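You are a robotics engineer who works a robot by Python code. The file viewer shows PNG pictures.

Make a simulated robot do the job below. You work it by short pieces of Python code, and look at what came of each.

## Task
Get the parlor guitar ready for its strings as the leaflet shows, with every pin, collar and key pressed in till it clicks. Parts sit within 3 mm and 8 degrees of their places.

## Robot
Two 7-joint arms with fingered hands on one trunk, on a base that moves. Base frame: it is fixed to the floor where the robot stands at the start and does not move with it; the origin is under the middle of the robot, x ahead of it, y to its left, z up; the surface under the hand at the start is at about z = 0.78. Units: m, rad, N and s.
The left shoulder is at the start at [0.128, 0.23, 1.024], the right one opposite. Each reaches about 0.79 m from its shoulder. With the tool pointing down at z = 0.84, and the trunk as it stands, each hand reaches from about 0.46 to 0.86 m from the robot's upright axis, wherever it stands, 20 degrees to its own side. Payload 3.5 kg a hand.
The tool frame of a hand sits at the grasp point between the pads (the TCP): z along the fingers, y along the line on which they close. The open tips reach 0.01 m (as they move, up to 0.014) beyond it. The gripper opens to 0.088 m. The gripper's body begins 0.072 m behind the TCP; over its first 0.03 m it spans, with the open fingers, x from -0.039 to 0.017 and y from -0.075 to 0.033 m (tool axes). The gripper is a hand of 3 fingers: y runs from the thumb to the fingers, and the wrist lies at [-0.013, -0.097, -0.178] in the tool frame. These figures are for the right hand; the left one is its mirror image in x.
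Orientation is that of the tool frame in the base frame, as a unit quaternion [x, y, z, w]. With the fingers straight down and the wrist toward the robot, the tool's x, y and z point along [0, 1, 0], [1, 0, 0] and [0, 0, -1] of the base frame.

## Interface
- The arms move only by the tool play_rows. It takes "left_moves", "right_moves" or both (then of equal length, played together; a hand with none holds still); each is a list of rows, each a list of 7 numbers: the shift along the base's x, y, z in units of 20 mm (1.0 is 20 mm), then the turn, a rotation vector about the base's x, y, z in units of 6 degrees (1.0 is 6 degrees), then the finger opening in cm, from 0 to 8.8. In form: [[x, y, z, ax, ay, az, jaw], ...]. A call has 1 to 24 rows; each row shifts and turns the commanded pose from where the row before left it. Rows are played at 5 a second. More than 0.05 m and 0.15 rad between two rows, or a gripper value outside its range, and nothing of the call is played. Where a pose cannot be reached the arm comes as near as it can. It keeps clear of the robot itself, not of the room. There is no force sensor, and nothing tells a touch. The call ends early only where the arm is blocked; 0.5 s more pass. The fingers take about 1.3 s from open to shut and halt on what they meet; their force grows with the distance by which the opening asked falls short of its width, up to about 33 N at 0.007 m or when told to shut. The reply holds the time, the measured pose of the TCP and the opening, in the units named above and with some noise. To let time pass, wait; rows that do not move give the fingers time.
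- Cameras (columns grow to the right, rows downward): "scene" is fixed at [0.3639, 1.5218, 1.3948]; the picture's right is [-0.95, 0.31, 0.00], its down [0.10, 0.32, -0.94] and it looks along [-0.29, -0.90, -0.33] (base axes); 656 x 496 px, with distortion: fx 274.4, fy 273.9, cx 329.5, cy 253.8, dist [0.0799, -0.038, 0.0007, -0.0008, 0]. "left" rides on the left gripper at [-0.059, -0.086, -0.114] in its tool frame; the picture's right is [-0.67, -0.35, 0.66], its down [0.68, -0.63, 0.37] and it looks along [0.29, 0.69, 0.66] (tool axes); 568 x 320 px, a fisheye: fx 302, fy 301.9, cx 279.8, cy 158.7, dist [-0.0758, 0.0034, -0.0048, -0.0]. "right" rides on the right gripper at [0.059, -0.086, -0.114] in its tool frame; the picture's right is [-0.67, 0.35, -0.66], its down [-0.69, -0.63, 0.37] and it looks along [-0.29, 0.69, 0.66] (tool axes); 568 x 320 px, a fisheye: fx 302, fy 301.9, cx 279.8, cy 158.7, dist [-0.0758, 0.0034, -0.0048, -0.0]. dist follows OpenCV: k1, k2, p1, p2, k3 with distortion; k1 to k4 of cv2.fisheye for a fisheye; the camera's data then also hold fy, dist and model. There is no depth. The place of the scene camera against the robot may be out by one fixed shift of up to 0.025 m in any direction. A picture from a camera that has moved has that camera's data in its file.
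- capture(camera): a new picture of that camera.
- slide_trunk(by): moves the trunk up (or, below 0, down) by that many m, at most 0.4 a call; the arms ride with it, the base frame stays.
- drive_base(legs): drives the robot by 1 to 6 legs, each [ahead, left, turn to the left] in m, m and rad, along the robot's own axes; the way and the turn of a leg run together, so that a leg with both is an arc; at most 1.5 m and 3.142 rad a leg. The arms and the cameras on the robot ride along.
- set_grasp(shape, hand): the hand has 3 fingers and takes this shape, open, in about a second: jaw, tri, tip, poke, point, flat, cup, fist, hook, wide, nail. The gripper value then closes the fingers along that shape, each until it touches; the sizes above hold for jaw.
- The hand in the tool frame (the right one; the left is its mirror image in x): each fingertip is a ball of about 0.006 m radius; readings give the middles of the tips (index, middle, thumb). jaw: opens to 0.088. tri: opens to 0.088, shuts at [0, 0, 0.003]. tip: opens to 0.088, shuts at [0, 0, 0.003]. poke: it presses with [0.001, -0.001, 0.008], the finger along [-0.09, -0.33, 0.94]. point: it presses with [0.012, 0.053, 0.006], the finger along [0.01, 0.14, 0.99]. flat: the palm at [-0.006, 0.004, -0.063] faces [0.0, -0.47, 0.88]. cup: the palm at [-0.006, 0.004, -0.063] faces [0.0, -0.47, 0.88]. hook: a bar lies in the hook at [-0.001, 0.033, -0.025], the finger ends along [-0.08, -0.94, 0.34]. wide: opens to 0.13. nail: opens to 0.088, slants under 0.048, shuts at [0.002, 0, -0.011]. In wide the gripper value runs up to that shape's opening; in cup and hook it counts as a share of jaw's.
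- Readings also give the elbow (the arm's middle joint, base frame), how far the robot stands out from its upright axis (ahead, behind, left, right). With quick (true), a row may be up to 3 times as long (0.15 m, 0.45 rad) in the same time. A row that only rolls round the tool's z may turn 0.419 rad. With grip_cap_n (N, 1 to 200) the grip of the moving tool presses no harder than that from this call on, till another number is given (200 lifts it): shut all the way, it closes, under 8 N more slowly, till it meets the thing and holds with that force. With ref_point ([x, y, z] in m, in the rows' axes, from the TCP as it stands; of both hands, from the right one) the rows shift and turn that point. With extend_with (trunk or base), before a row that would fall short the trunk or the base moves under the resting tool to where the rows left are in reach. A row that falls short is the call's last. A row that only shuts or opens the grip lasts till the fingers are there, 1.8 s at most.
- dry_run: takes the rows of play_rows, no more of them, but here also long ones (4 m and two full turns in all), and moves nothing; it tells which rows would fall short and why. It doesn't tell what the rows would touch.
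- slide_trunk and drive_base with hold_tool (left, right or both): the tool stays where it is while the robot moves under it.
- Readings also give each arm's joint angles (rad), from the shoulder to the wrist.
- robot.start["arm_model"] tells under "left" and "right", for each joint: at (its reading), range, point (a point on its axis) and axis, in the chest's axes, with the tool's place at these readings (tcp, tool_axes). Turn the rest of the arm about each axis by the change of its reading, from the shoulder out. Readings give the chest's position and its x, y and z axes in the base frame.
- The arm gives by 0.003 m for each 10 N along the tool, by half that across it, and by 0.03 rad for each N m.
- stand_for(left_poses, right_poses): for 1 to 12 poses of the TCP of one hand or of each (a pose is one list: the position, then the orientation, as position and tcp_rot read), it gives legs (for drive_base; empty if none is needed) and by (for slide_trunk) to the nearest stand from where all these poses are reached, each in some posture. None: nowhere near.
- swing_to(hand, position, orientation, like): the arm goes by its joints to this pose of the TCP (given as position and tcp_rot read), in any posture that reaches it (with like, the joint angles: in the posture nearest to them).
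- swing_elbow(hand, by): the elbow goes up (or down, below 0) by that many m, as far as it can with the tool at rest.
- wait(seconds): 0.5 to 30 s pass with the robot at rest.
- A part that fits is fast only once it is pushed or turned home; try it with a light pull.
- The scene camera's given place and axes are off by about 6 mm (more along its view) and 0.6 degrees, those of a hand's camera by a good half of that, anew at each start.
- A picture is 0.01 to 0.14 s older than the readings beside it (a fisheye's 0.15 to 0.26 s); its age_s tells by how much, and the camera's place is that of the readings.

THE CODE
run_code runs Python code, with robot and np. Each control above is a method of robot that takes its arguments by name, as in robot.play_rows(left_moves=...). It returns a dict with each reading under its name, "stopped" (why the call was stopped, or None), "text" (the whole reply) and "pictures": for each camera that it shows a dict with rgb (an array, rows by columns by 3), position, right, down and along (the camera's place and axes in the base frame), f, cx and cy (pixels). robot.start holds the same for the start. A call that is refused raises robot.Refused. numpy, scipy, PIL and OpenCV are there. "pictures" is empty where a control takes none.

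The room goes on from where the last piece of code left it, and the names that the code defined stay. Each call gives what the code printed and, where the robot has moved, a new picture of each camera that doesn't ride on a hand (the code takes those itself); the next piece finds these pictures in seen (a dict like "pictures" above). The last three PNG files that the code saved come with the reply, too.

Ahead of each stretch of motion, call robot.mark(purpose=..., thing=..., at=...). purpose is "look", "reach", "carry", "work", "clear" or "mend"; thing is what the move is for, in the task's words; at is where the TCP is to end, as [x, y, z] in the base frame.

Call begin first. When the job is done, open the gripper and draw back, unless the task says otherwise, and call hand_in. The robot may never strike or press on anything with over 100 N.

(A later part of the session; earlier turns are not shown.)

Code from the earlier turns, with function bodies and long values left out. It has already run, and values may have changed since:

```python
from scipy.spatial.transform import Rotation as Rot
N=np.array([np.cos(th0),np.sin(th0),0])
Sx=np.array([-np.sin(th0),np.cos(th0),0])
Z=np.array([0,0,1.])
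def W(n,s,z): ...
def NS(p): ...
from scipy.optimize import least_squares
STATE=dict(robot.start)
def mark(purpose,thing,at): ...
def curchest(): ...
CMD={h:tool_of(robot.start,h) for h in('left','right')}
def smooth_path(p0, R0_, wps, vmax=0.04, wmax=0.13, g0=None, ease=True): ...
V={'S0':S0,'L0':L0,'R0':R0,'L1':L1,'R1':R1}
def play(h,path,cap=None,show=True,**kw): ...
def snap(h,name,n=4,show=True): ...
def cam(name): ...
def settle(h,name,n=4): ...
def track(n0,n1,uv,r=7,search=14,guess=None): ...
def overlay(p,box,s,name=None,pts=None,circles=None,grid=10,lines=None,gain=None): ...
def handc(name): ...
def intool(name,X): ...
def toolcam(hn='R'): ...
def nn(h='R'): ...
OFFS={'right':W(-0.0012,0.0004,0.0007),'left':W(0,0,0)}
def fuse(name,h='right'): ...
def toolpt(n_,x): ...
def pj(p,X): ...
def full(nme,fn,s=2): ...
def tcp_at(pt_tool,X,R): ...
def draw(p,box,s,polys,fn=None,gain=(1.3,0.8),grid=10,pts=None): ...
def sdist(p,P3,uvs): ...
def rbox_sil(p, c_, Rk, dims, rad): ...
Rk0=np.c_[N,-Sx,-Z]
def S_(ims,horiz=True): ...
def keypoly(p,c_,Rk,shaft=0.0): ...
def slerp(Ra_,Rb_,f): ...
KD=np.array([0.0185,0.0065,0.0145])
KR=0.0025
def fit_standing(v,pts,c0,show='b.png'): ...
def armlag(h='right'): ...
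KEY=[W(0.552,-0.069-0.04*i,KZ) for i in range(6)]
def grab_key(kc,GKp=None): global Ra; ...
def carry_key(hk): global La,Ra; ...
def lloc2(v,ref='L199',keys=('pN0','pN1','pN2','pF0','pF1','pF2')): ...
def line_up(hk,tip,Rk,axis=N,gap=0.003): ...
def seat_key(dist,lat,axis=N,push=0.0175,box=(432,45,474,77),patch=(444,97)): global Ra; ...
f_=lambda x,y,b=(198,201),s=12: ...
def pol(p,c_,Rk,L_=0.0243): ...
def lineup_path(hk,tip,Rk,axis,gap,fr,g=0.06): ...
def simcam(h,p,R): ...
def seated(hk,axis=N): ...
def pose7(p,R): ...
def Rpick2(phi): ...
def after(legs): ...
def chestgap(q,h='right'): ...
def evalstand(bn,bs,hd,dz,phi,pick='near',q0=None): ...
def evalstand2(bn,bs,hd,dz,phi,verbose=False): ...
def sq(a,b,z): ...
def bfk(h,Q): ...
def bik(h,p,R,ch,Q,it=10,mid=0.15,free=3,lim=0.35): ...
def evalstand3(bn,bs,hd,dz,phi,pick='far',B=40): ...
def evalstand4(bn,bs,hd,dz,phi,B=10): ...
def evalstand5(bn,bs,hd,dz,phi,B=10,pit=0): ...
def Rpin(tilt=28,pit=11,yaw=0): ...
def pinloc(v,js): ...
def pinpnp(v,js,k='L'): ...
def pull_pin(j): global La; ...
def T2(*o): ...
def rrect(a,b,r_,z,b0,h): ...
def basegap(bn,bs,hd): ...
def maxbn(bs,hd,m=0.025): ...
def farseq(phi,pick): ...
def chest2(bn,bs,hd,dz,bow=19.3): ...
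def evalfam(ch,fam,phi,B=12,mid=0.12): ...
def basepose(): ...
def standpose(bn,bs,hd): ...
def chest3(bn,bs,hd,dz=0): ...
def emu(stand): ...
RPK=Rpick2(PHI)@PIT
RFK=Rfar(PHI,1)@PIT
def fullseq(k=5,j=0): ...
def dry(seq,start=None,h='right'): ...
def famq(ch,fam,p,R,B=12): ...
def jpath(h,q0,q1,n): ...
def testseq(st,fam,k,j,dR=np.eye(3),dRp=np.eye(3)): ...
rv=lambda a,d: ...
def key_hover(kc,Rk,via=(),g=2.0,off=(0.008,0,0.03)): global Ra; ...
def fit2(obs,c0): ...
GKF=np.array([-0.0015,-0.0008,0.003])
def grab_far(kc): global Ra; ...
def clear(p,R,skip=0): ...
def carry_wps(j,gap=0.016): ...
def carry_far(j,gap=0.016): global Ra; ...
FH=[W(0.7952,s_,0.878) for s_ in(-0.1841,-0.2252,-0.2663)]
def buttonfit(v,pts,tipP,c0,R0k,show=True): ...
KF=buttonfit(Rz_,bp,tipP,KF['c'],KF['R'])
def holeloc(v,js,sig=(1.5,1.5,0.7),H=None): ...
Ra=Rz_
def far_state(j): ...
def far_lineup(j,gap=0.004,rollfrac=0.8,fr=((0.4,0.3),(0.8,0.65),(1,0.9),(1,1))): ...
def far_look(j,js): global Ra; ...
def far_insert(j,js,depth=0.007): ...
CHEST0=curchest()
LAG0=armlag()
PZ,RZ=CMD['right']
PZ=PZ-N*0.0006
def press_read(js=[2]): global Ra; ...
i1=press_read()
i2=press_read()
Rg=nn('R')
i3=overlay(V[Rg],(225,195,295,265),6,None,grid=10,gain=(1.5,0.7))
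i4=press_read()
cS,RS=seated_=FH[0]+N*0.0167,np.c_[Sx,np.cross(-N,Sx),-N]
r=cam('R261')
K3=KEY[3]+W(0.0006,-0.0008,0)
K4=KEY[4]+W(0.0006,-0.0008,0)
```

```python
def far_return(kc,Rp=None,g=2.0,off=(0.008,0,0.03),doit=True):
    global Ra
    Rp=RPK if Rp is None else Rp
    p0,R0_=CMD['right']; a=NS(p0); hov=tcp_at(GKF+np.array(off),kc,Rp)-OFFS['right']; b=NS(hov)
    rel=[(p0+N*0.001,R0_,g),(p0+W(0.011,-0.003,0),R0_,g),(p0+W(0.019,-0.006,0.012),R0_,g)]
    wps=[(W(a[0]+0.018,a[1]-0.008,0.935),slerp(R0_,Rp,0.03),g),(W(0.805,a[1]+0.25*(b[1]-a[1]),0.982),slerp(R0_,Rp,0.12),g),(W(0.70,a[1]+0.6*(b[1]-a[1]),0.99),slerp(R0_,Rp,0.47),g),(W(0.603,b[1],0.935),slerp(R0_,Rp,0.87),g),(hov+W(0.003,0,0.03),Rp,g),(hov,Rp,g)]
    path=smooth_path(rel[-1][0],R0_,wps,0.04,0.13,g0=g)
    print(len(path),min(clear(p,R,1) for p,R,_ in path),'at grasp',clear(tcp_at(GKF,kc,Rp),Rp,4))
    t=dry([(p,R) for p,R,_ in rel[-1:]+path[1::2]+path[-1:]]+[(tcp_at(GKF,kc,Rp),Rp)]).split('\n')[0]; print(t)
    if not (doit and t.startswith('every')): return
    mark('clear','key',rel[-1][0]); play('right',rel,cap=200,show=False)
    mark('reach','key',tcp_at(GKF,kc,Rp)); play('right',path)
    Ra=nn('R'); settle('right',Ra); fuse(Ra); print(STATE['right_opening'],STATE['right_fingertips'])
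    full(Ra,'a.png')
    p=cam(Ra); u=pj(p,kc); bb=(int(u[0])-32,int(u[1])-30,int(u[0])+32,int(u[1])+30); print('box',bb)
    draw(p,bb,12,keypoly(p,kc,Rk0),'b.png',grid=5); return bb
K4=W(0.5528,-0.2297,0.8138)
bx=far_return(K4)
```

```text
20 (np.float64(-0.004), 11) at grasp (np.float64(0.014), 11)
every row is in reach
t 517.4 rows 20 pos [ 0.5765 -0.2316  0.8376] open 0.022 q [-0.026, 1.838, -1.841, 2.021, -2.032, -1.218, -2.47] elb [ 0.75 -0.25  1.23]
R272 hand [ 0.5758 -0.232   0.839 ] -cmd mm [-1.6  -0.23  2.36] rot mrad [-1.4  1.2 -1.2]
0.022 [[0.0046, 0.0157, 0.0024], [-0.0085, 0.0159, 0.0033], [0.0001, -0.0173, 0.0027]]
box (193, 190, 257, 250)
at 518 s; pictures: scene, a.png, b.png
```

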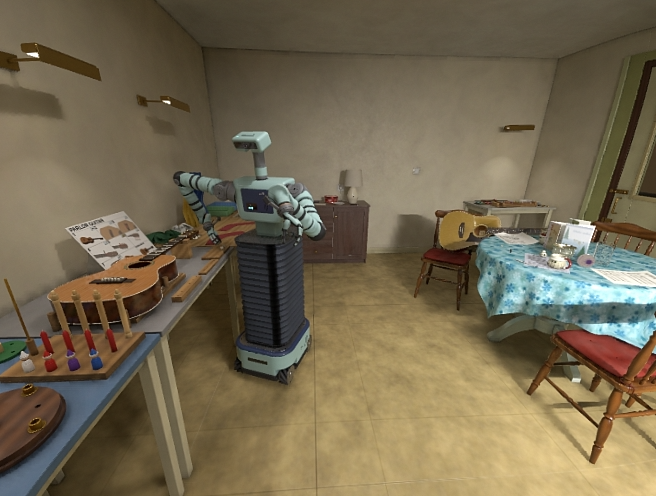

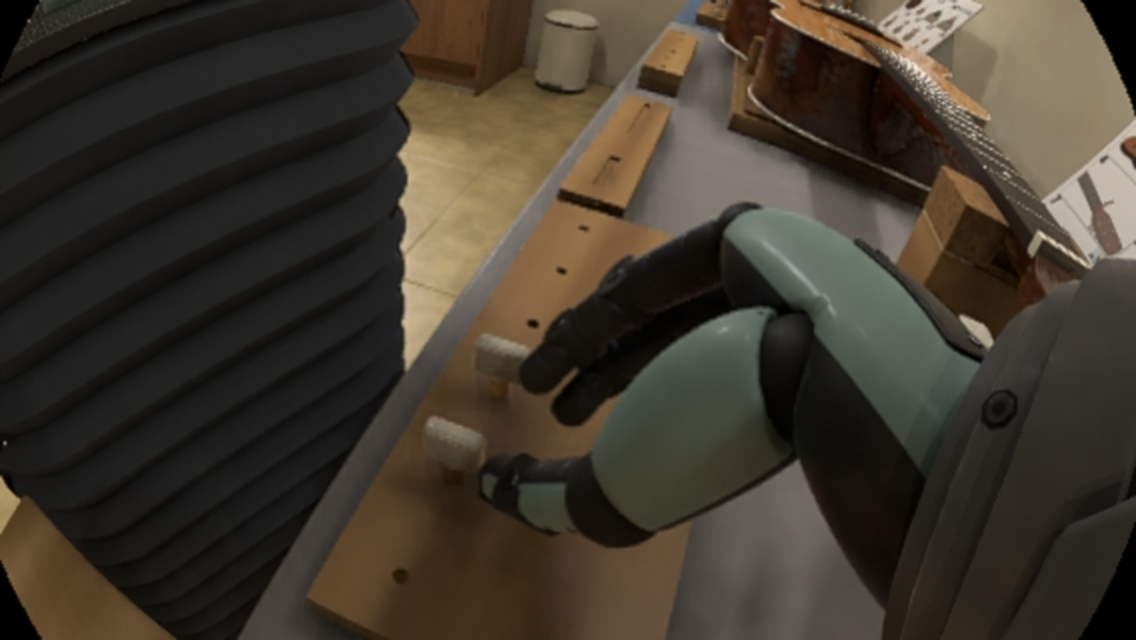

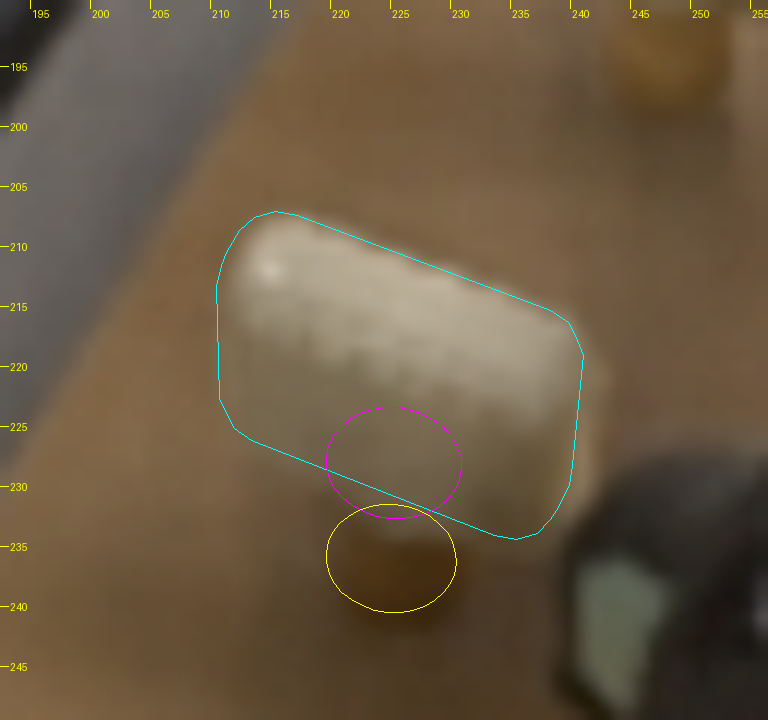

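```python
BOXES=[((0.724,-0.292,0.885),(0.786,-0.14,0.9025)),((0.7145,-0.279,0.868),(0.796,-0.172,0.8885)),((0.690,-0.276,0.8745),(0.715,-0.175,0.8815)),((0.724,-0.275,0.9),(0.785,-0.175,0.917)),((0.70,-0.115,0.78),(0.81,-0.07,0.92)),((0.3,-1,0.7),(1.2,0.6,0.781)),((0.515,-0.30,0.78),(0.63,-0.04,0.7976)),((0.9,-0.56,0.78),(1.14,-0.35,0.84))]
print('now',clear(*CMD['right'],1))
pts=[f_(*q,b=bx,s=12) for q in [(290,213),(400,247),(530,297),(585,330),(605,385),(595,480),(520,545),(400,505),(265,445),(231,390),(229,300),(250,235)]]
kc,Rk=fit_standing(Ra,pts,K4,show='a.png')
print(np.round(NS(handc(Ra)[0]-CMD['right'][0])*1000,1),np.round(NS(np.array(STATE['right_position'])-CMD['right'][0])*1000,1))
```

```text
now (np.float64(0.016), 11)
key [ 0.5536 -0.2296  0.8138] yaw deg 0.0 [ 0.2  0.4  0.3 -0.1  0.7  0.8  0.3  0.6  0.1  0.3  0.2  0.3  0. ] tcp [ 0.5766 -0.2318  0.8378]
[-0.8 -0.   1.2] [-1.   0.1  1.5]
at 518 s; pictures: a.png
```

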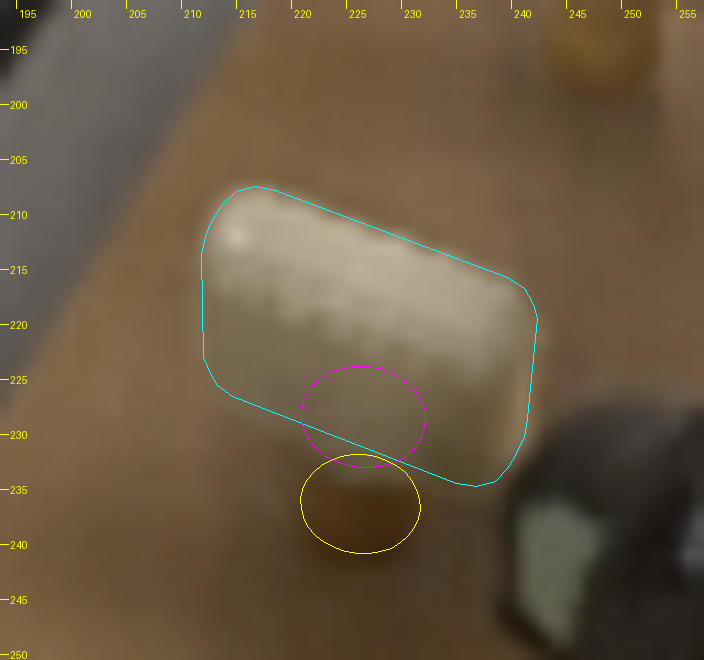

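```python
kc=W(0.5536,-0.2298,0.8140); Rk=Rk0
grab_far(kc); Rgrab=Ra
```

```text
t 519.2 rows 4 pos [ 0.5546 -0.2292  0.8177] open 0.0161 q [-0.04, 1.756, -1.836, 2.028, -1.99, -1.157, -2.576] elb [ 0.75 -0.26  1.21]
R273 hand [ 0.5536 -0.2292  0.8187] -cmd mm [-1.39  0.06  2.48] rot mrad [-1.5  1.   1.7]
0.0054 [[0.0046, 0.0087, 0.0043], [-0.0094, 0.0075, 0.0033], [0.0003, -0.0076, 0.0021]]
key in tool [-1.4 -0.9  3.2]
at 521 s; pictures: scene, b.png
```

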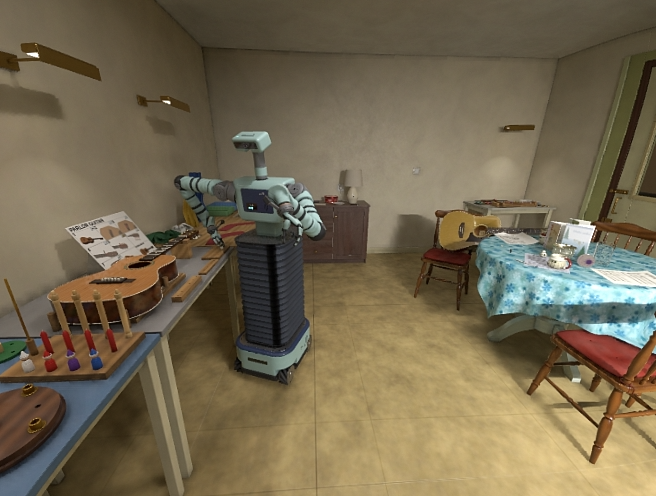

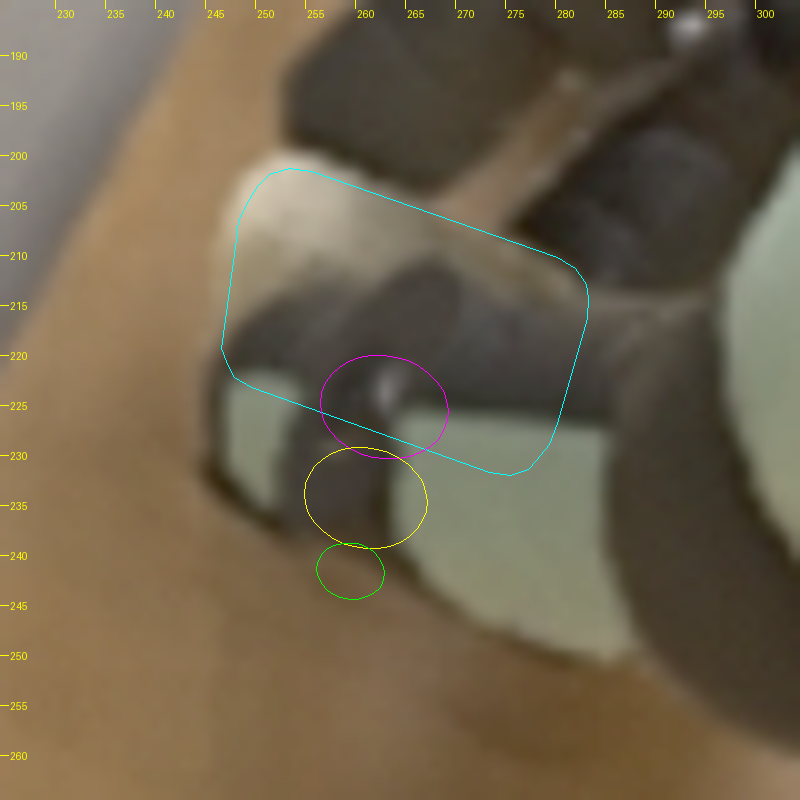

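```python
tipP=intool(Rgrab,kc-Z*0.0243); print('tip from tray',np.round(tipP*1000,1))
bp=[f_(*q,b=(225,185),s=10) for q in [(290,150),(350,171),(430,205),(500,238),(560,272),(250,165),(226,215),(217,280),(214,330)]]
KF=buttonfit(Rgrab,bp,tipP,intool(Rgrab,kc),handc(Rgrab)[1].T@Rk,show=False); TIPF=KF['c']+KF['R'][:,2]*KF['L']
OFFS['right']=W(-0.0015,0.0008,0.0011)
BOXES.append(((0.796,-0.194,0.8745),(0.82,-0.174,0.8815)))
carry_far(1,gap=0.012)
```

```text
tip from tray [-15.7  -2.6  22.8]
c [-0.8 -0.8  3.5] tip [-15.5  -2.5  22.8] turn (wide,thin,axis) deg [0.1 1.1 7.2] [-0.1  0.   0.2  0.  -0.2  0.1 -0.1  0.1 -0.1]
21 (np.float64(0.011), 0)
every row is in reach
t 526.8 rows 21 pos [ 0.8349 -0.2275  0.8759] open 0.0035 q [-0.066, 1.546, -1.419, 0.716, -2.128, -2.145, 0.853] elb [ 0.75 -0.26  1.14]
R274 hand [ 0.8358 -0.2272  0.877 ] -cmd mm [-0.53  0.31  0.82] rot mrad [-0.3  4.4 -2.2]
0.0035 [[0.0041, 0.0084, 0.0024], [-0.0094, 0.0075, 0.0033], [-0.0002, -0.0084, 0.0028]]
at 527 s; pictures: scene, a.png, b.png
```

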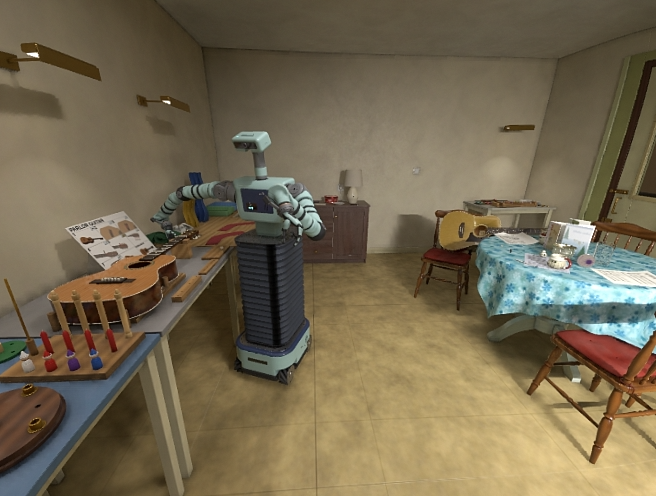

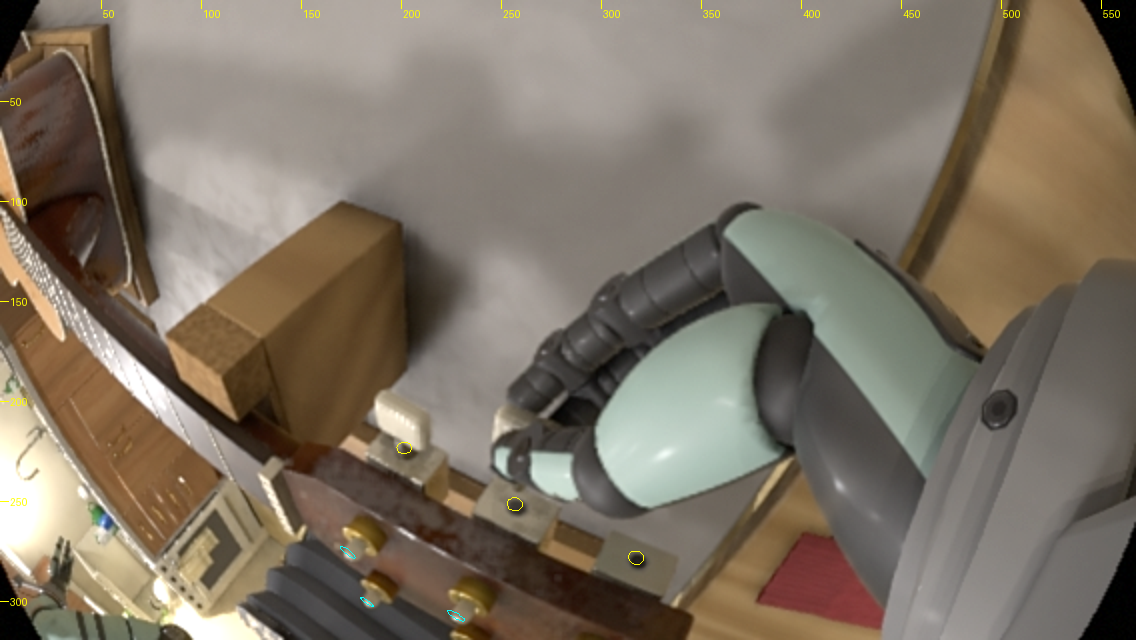

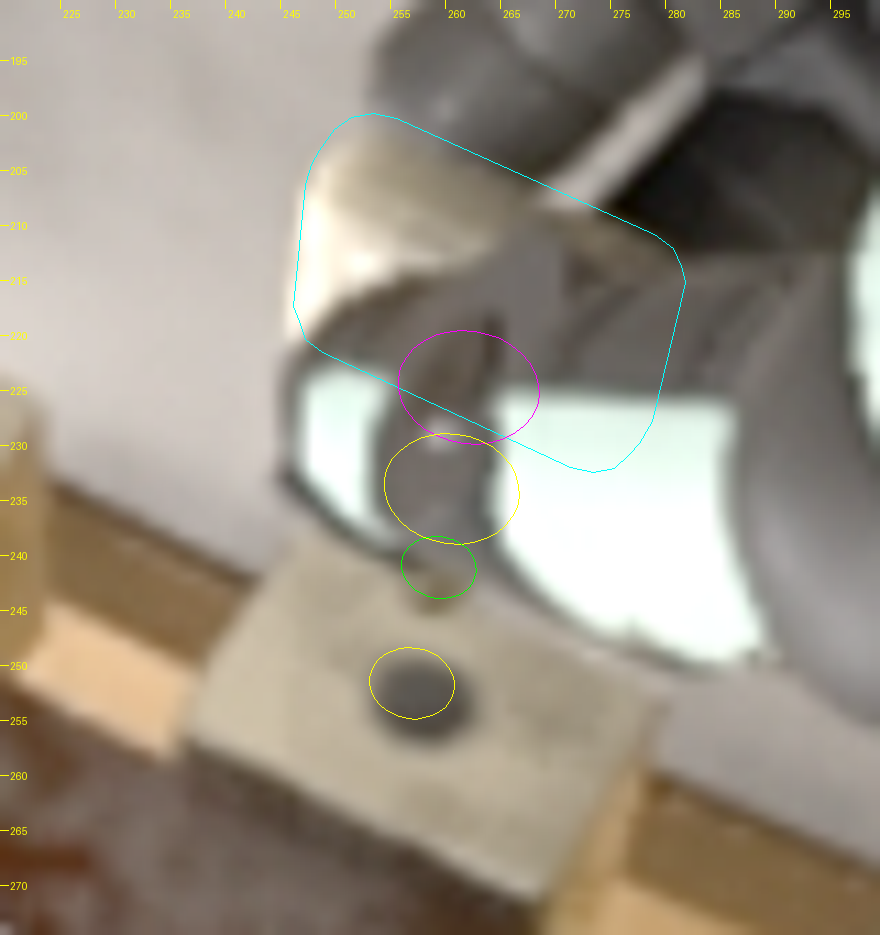

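```python
Ra=nn('R'); snap('right',Ra,16,show=False); fuse(Ra); holeloc(Ra,[1,2])
r=cam(Ra); RS=np.c_[Sx,np.cross(-N,Sx),-N]; u=pj(r,FH[0]+N*0.0167)
tc=toolcam(); tc['rgb']=V[Ra]['rgb']
S_([draw(r,(int(u[0])-26,int(u[1])-24,int(u[0])+26,int(u[1])+32),12,keypoly(r,FH[0]+N*0.0167,RS)[:1],grid=5,gain=(1.2,0.8)),draw(tc,(240,195,288,251),12,keypoly(tc,KF['c'],KF['R'],0.0077),grid=5,gain=(1.2,0.8))]).save('a.png')
```

```text
holes {1: [258.2, 253.5], 2: [318.5, 280.3]} shift [ 1.1   1.06 -0.32  0.42 -0.28  0.14] res [-0.1  0.1  0.1 -0.1] true-cmd [-0.1  1.4  0.3]
at 527 s; pictures: a.png
```

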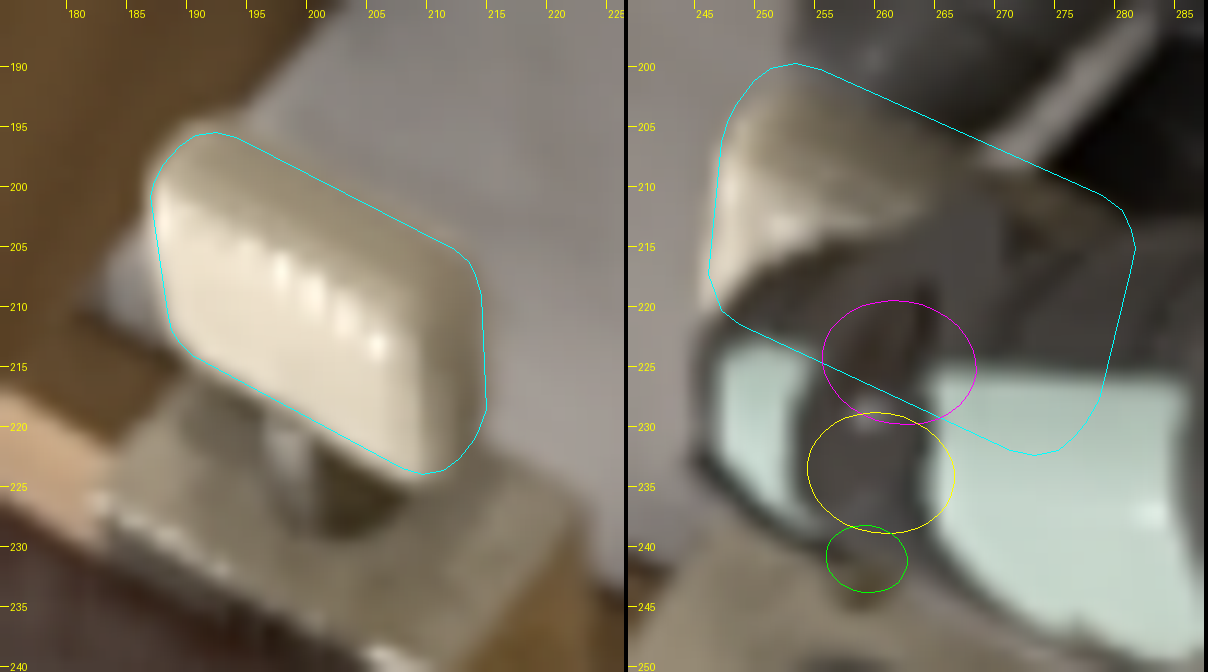

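```python
def buttonfit2(v,pts,tipuv,K0):
    tc=toolcam(); tc['rgb']=V[v]['rgb']; c0,R0k=K0['c'],K0['R']
    def f(x):
        c_=c0+x[:3]*1e-3; Rk=Rot.from_rotvec(x[3:6]*1e-2).as_matrix()@R0k
        return np.r_[(np.array(sdist(tc,rbox_sil(tc,c_,Rk,KD,KR),pts))-0.4)/0.5,(pj(tc,c_+Rk[:,2]*0.0243)-np.array(tipuv))/0.4,x[:3]/np.array([0.5,0.8,0.5]),x[3:6]/6]
    s_=least_squares(f,np.zeros(6)); x=s_.x; c_=c0+x[:3]*1e-3; Rk=Rot.from_rotvec(x[3:6]*1e-2).as_matrix()@R0k
    print('c',np.round(c_*1000,1),'tip',np.round((c_+Rk[:,2]*0.0243)*1000,1),'turn (wide,thin,axis) deg',np.round(np.degrees(x[3:6]*1e-2)@R0k,1),np.round(s_.fun[:len(pts)+2]*0.5,1))
    return dict(c=c_,R=Rk,L=0.0243)
KF=buttonfit2(Ra,[(252,200.8),(258,202.6),(264,205.2),(271,208.5),(277,210.8),(246.9,208),(245.8,215),(248.5,202.8)],(258.9,242.3),KF)
far_lineup(1,rollfrac=0.7,fr=((0.5,0.4),(0.9,0.8),(1,1)))
far_look(1,[2]);
```

```text
c [-1.  -1.5  3.6] tip [-15.6  -3.3  23. ] turn (wide,thin,axis) deg [-0.2 -0.1 -0.1] [ 0.1 -0.2 -0.1 -0.2  0.1 -0.4 -0.   0.3  0.  -0. ]
tip-hole mm [13.2  0.6  0.1] axis [-1.     0.005  0.008] wide [-0.005 -1.    -0.001]
turn [-0.  -0.4  0.3]
every row is in reach (np.float64(0.017), 2)
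t 528.2 rows 3 pos [ 0.8269 -0.2285  0.8757] open 0.0035 q [-0.079, 1.595, -1.435, 0.819, -2.164, -2.053, 0.763] elb [ 0.75 -0.27  1.16]
R276 hand [ 0.8265 -0.2288  0.877 ] -cmd mm [-0.66 -0.84  0.72] rot mrad [-3.8  0.1 -2.2]
holes {2: [319.9, 273.2]} shift [ 0.74  0.56 -0.28  0.08 -0.14  0.02] res [ 0. -0.] true-cmd [-0.1  0.5  0.2]
0.0035 [[0.0041, 0.0084, 0.0024], [-0.0094, 0.0075, 0.0033], [-0.0002, -0.0084, 0.0028]]
tip-hole mm [ 3.9 -0.9 -0.2] axis [-1.     0.    -0.004] wide [-0.    -1.     0.004]
at 529 s; pictures: scene, a.png
```

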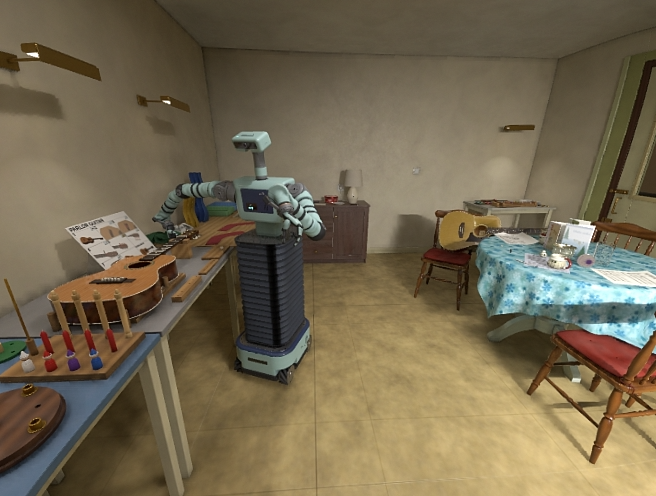

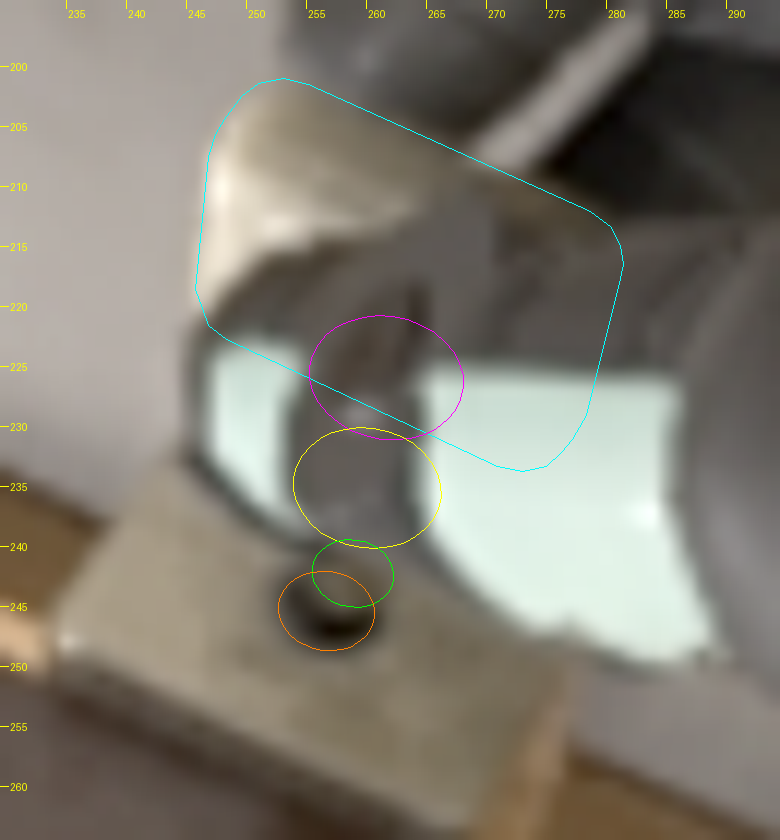

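```python
def far_insert(j,depth=0.007):
    global Ra
    Rprev=Ra; c_,Rk,tip=far_state(j); d=FH[j]-N*depth-tip; da=-N*(d@-N); dl=d-da; p0,R0_=CMD['right']; lag0=armlag()
    play('right',[(p0+dl+da*f,R0_,0.06) for f in(0.12,0.4,0.72,1.0)])
    Ra=nn('R'); settle('right',Ra,8); fuse(Ra); print('arm lag change',np.round(armlag()-lag0,1),STATE['right_opening'],STATE['right_fingertips'])
    print('button moved px',np.round(track(Rprev,Ra,(254,208),7,4,(254,208))[0]-np.array([254,208]),1))
    c_,Rk,tip=far_state(j); r=cam(Ra)
    draw(r,(175,180,300,280),8,keypoly(r,c_,Rk,0.0077)[:1]+[rbox_sil(r,FH[j-1]+N*0.0167,RS,KD,KR)],'a.png',grid=10,gain=(1.4,0.7))
far_insert(1)
```

```text
tip-hole mm [ 3.9 -0.9 -0.2] axis [-1.     0.    -0.004] wide [-0.    -1.     0.004]
t 529.8 rows 4 pos [ 0.8171 -0.2274  0.8767] open 0.0035 q [-0.087, 1.637, -1.445, 0.922, -2.192, -1.974, 0.689] elb [ 0.75 -0.26  1.17]
R277 hand [ 0.8169 -0.2278  0.8769] -cmd mm [ 0.62 -0.85  0.37] rot mrad [-2.6  1.5 -1.4]
arm lag change [-0.5 -1.3 -0.4] 0.0035 [[0.0041, 0.0084, 0.0024], [-0.0094, 0.0075, 0.0033], [-0.0002, -0.0084, 0.0028]]
button moved px [-0.  -0.4]
tip-hole mm [-7.2 -0.6  0.5] axis [-1.    -0.001 -0.003] wide [ 0.001 -1.     0.003]
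at 530 s; pictures: scene, a.png
```

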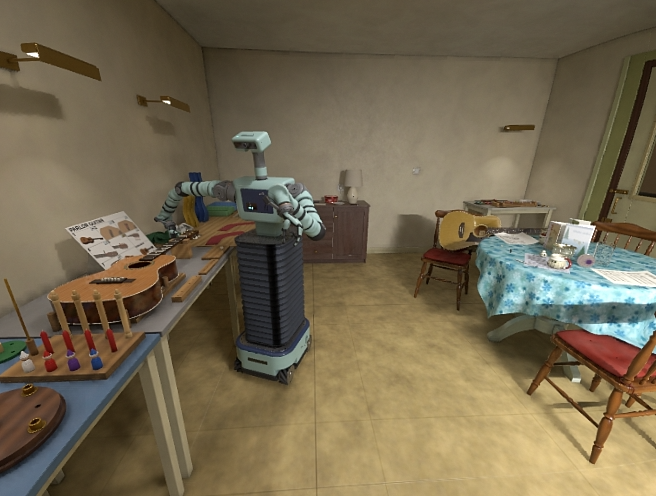

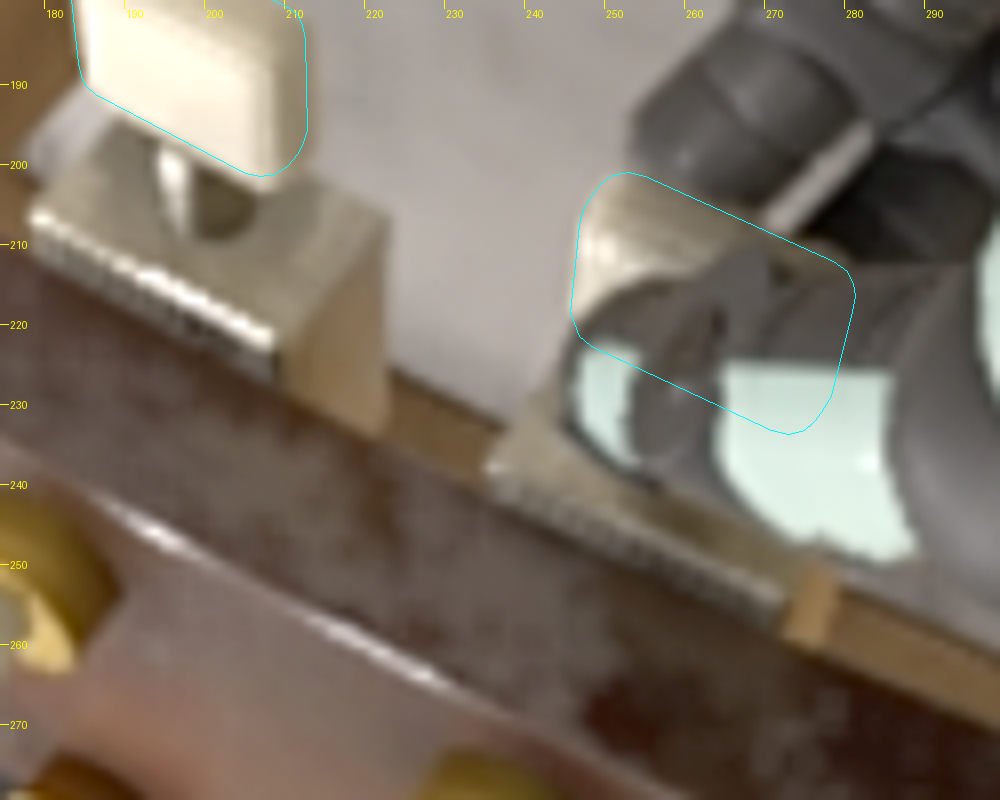

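```python
def far_press(j,extra_=0.001,push=0.014):
    global PZ,RZ,CHEST0,LAG0,Ra
    CHEST0=curchest(); LAG0=armlag(); PZ,RZ=CMD['right']; PZ=PZ-N*extra_
    mark('work','key',PZ)
    play('right',[(PZ,RZ,0.0)],cap=33,show=False)
    play('right',[(PZ-N*d,RZ,0.0) for d in(0.002,0.005,0.008,0.011,push,push)],cap=33,show=False)
    i2=press_read()
    play('right',[(PZ-N*d,RZ,0.0) for d in(0.009,0.004,0.001)],show=False)
    play('right',[(PZ-N*d,RZ,0.0) for d in(0.001,0.001,0.001)],cap=1.5,show=False)
    Rg=nn('R'); snap('right',Rg,4); i3=overlay(V[Rg],(225,195,295,265),6,None,grid=10,gain=(1.5,0.7))
    play('right',[(PZ-N*d,RZ,0.0) for d in(-0.001,-0.003,-0.0055)],cap=1.5,show=False)
    i4=press_read(); S_([i2,i3,i4]).save('a.png')
    fuse(Ra); r=cam(Ra)
    draw(r,(175,170,300,265),8,[rbox_sil(r,FH[i]+N*0.0167,RS,KD,KR) for i in(j-1,j)]+[(rbox_sil(r,toolpt(Ra,KF['c']),handc(Ra)[1]@KF['R'],KD,KR),(255,0,0))],'b.png',grid=10,gain=(1.5,0.7))
far_press(1)
```

```text
R278 hand [ 0.8113 -0.2276  0.8778] -cmd mm [10.09 -0.62  1.29] rot mrad [-0.9 -8.  -8.3]
arm lag [-6.1  0.3 -2. ] chest [ 7.3 -1.4  0. ] 0.0022 [[0.0049, 0.0062, 0.0032], [-0.0077, 0.0064, 0.0031], [0.0022, -0.0076, 0.0021]]
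R279 hand [ 0.8153 -0.2277  0.8778] -cmd mm [ 1.08 -0.72  1.28] rot mrad [-1.9  1.4 -1.8]
R280 hand [ 0.8195 -0.226   0.877 ] -cmd mm [-1.26  1.02  0.44] rot mrad [-1.8  0.2 -2.6]
arm lag [ 1.6 -0.   0.6] chest [ 0.1 -0.9  0.2] 0.0053 [[0.0052, 0.0078, 0.0023], [-0.0092, 0.0065, 0.0038], [0.0001, -0.0092, 0.0017]]
at 536 s; pictures: scene, a.png, b.png
```

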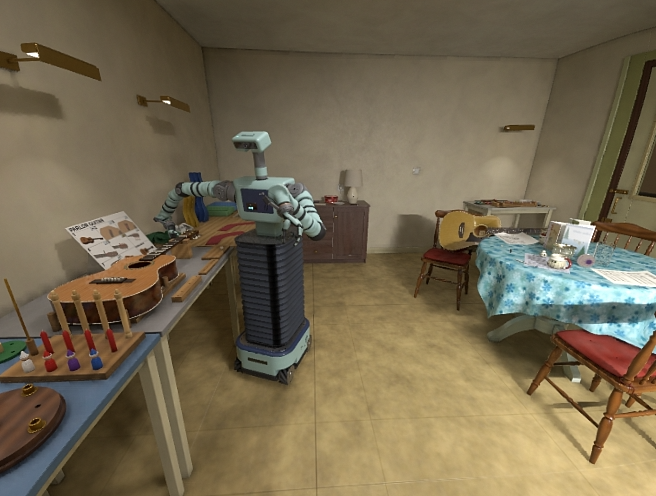

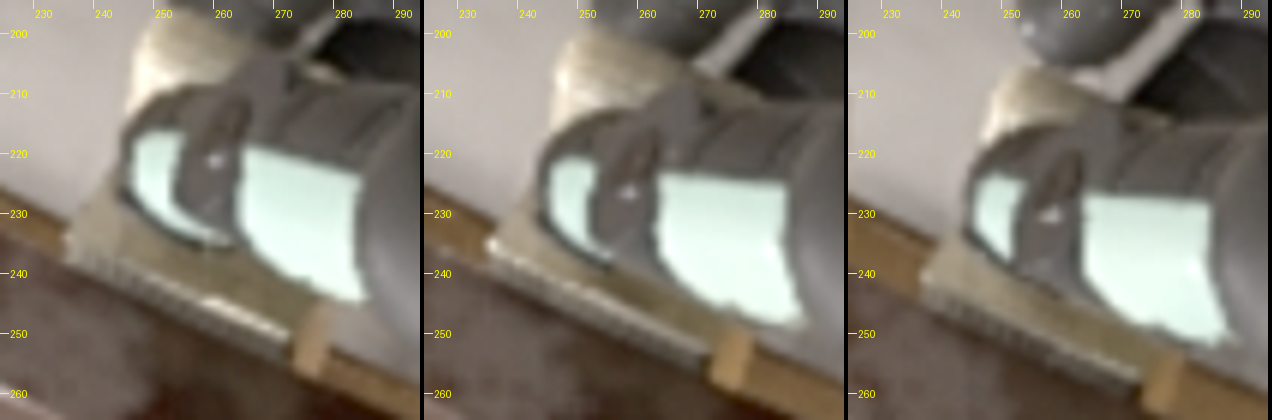

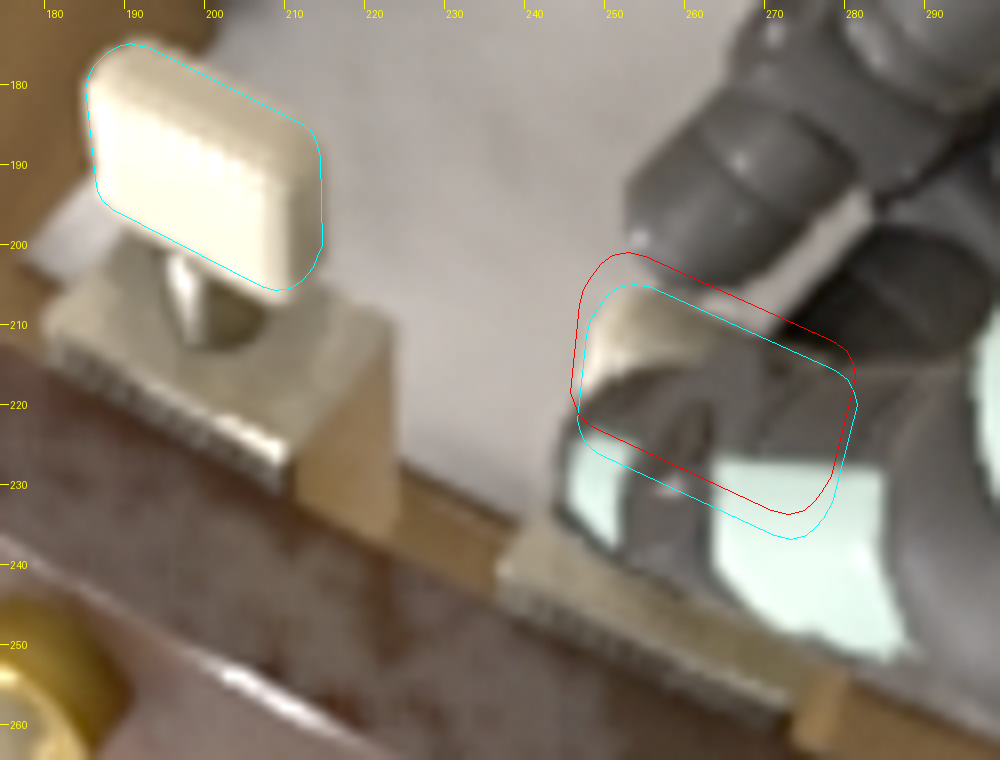

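```python
p0,R0_=CMD['right']
for roll in(-8,0,8,12):
    Rf=rv(N,roll)@RFK; out=[]
    for gap in(0.008,0.014,0.022):
        tg=tcp_at(TIPF,FH[2]+N*gap,Rf)
        t=dry([(p0+W(0.01,0,0.03),R0_),(tg+Z*0.04,Rf),(tg,Rf)]).split('\n')[0]; out.append('ok' if t.startswith('every') else t[28:110])
    print(roll,out)
print('present roll',np.round(np.degrees(NS(Rot.from_matrix(R0_@RFK.T).as_rotvec())),1))
K3=W(0.5534,-0.1897,0.8138)
for off in[(0.008,0,0.03),(0.0,0,0.03),(-0.008,0,0.026)]:
    print(off,np.round(NS(-RPK@np.array(off))*1000),clear(tcp_at(GKF+np.array(off),K3,RPK),RPK,1),np.round(pj(toolcam(),GKF+np.array(off))))
far_return(K3,off=(0.003,0,0.028),doit=False)
```

```text
-8 ['ok', 'ok', 'ok']
0 ['ok', 'ok', 'ok']
8 ['ok', 'ok', ' row 3 (row 3: the arm is stretched; short by 0.006 m and 0.0 rad; the last pose i']
12 ['ok', ' row 3 (row 3: the arm is stretched; short by 0.003 m and 0.0 rad; the last pose i', ' row 3 (row 3: joint 6 at its end (1 is at the shoulder); short by 0.021 m and 0.0']
present roll [ 7.2 -0.3 -0.9]
(0.008, 0, 0.03) [24. -3. 19.] (np.float64(0.011), 11) [224. 219.]
(0.0, 0, 0.03) [18. -3. 24.] (np.float64(0.019), 11) [234. 228.]
(-0.008, 0, 0.026) [ 9. -2. 26.] (np.float64(0.026), 11) [247. 235.]
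19 (np.float64(0.014), 11) at grasp (np.float64(0.019), 11)
every row is in reach
at 536 s; pictures: scene
```

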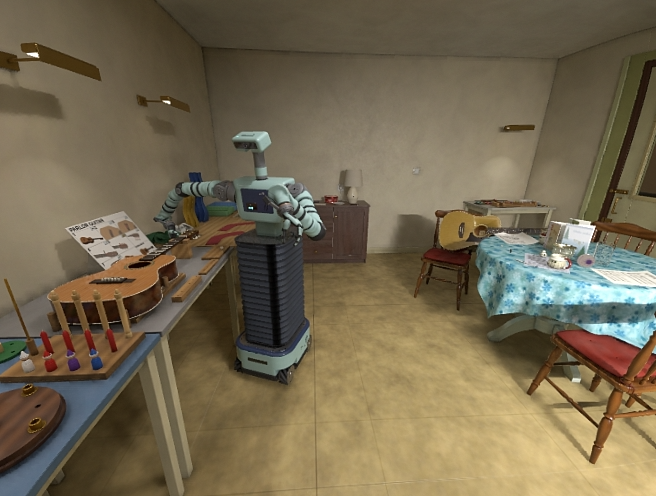

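```python
OFFS['right']=W(-0.001,0,0.0012)
bx=far_return(K3,off=(0.003,0,0.028))
print(np.round(NS(handc(Ra)[0]-CMD['right'][0])*1000,1),np.round(NS(np.array(STATE['right_position'])-CMD['right'][0])*1000,1))
```

```text
19 (np.float64(0.014), 11) at grasp (np.float64(0.019), 11)
every row is in reach
t 541.4 rows 19 pos [ 0.5731 -0.1908  0.837 ] open 0.0195 q [0.056, 1.868, -1.808, 2.117, -2.044, -1.072, -2.487] elb [ 0.75 -0.25  1.24]
R281 hand [ 0.5724 -0.19    0.8377] -cmd mm [-1.4   1.61  0.95] rot mrad [-0.7 -2.  -3.2]
0.0195 [[0.0053, 0.016, 0.0021], [-0.0102, 0.0159, 0.0026], [0.0001, -0.0156, 0.0028]]
box (199, 194, 263, 254)
[-1.   0.7  1. ] [-0.6  0.8  0.6]
at 542 s; pictures: scene, a.png, b.png
```

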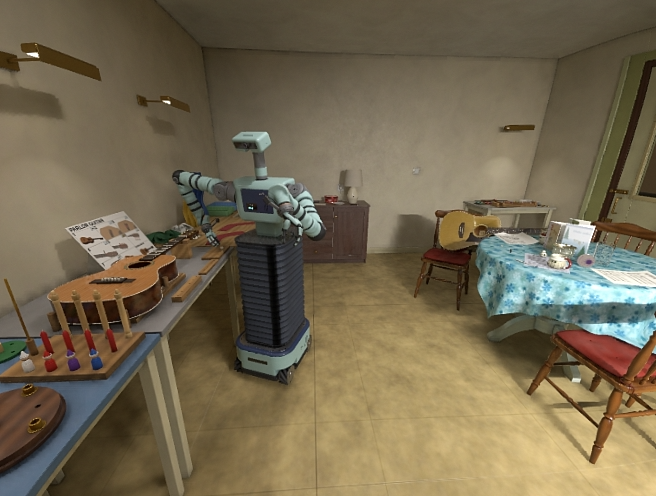

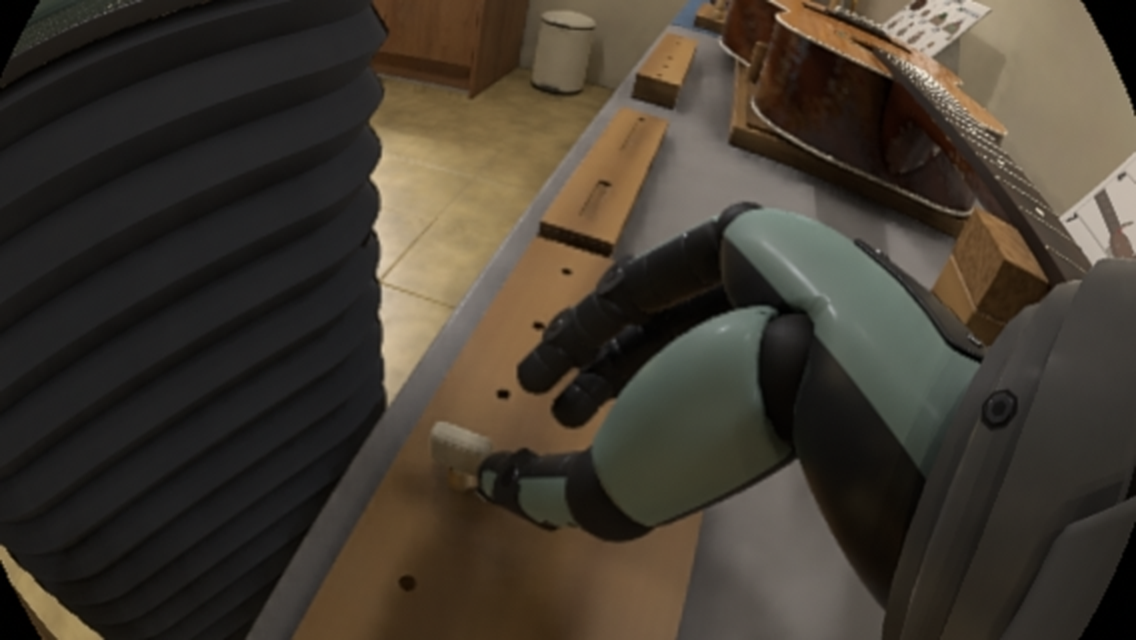

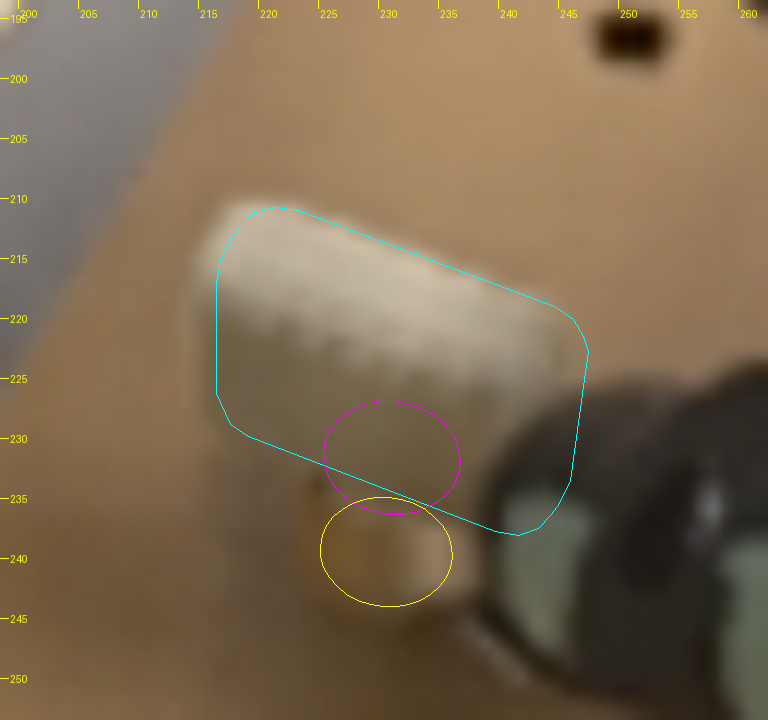

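```python
pts=[f_(*q,b=bx,s=12) for q in [(255,199),(350,226),(450,261),(530,293),(562,330),(563,370),(207,230),(190,300),(194,390),(225,436),(310,470)]]
kc,Rk=fit_standing(Ra,pts,K3,show='a.png')
kc=kc+W(0,-0.0002,0.0002); Rk=Rk0
if np.linalg.norm(kc-K3)<0.002: grab_far(kc); Rgrab=Ra
```

```text
key [ 0.5521 -0.1896  0.8138] yaw deg 2.0 [ 0.2  0.4  0.3 -0.  -0.   0.2  0.1  0.1 -0.1  0.5  0.8  0.3] tcp [ 0.5728 -0.1909  0.8377]
t 543.1 rows 4 pos [ 0.5521 -0.1884  0.8177] open 0.0154 q [0.038, 1.782, -1.808, 2.117, -1.984, -1.025, -2.602] elb [ 0.76 -0.25  1.21]
R282 hand [ 0.552  -0.1883  0.8176] -cmd mm [-1.62  1.78  1.22] rot mrad [-2.9 -0.9 -4.1]
0.0003 [[0.0051, 0.0064, 0.0046], [-0.0091, 0.0058, 0.004], [0.0001, -0.0094, 0.0033]]
key in tool [-2.  -1.1  3.1]
at 545 s; pictures: scene, a.png, b.png
```

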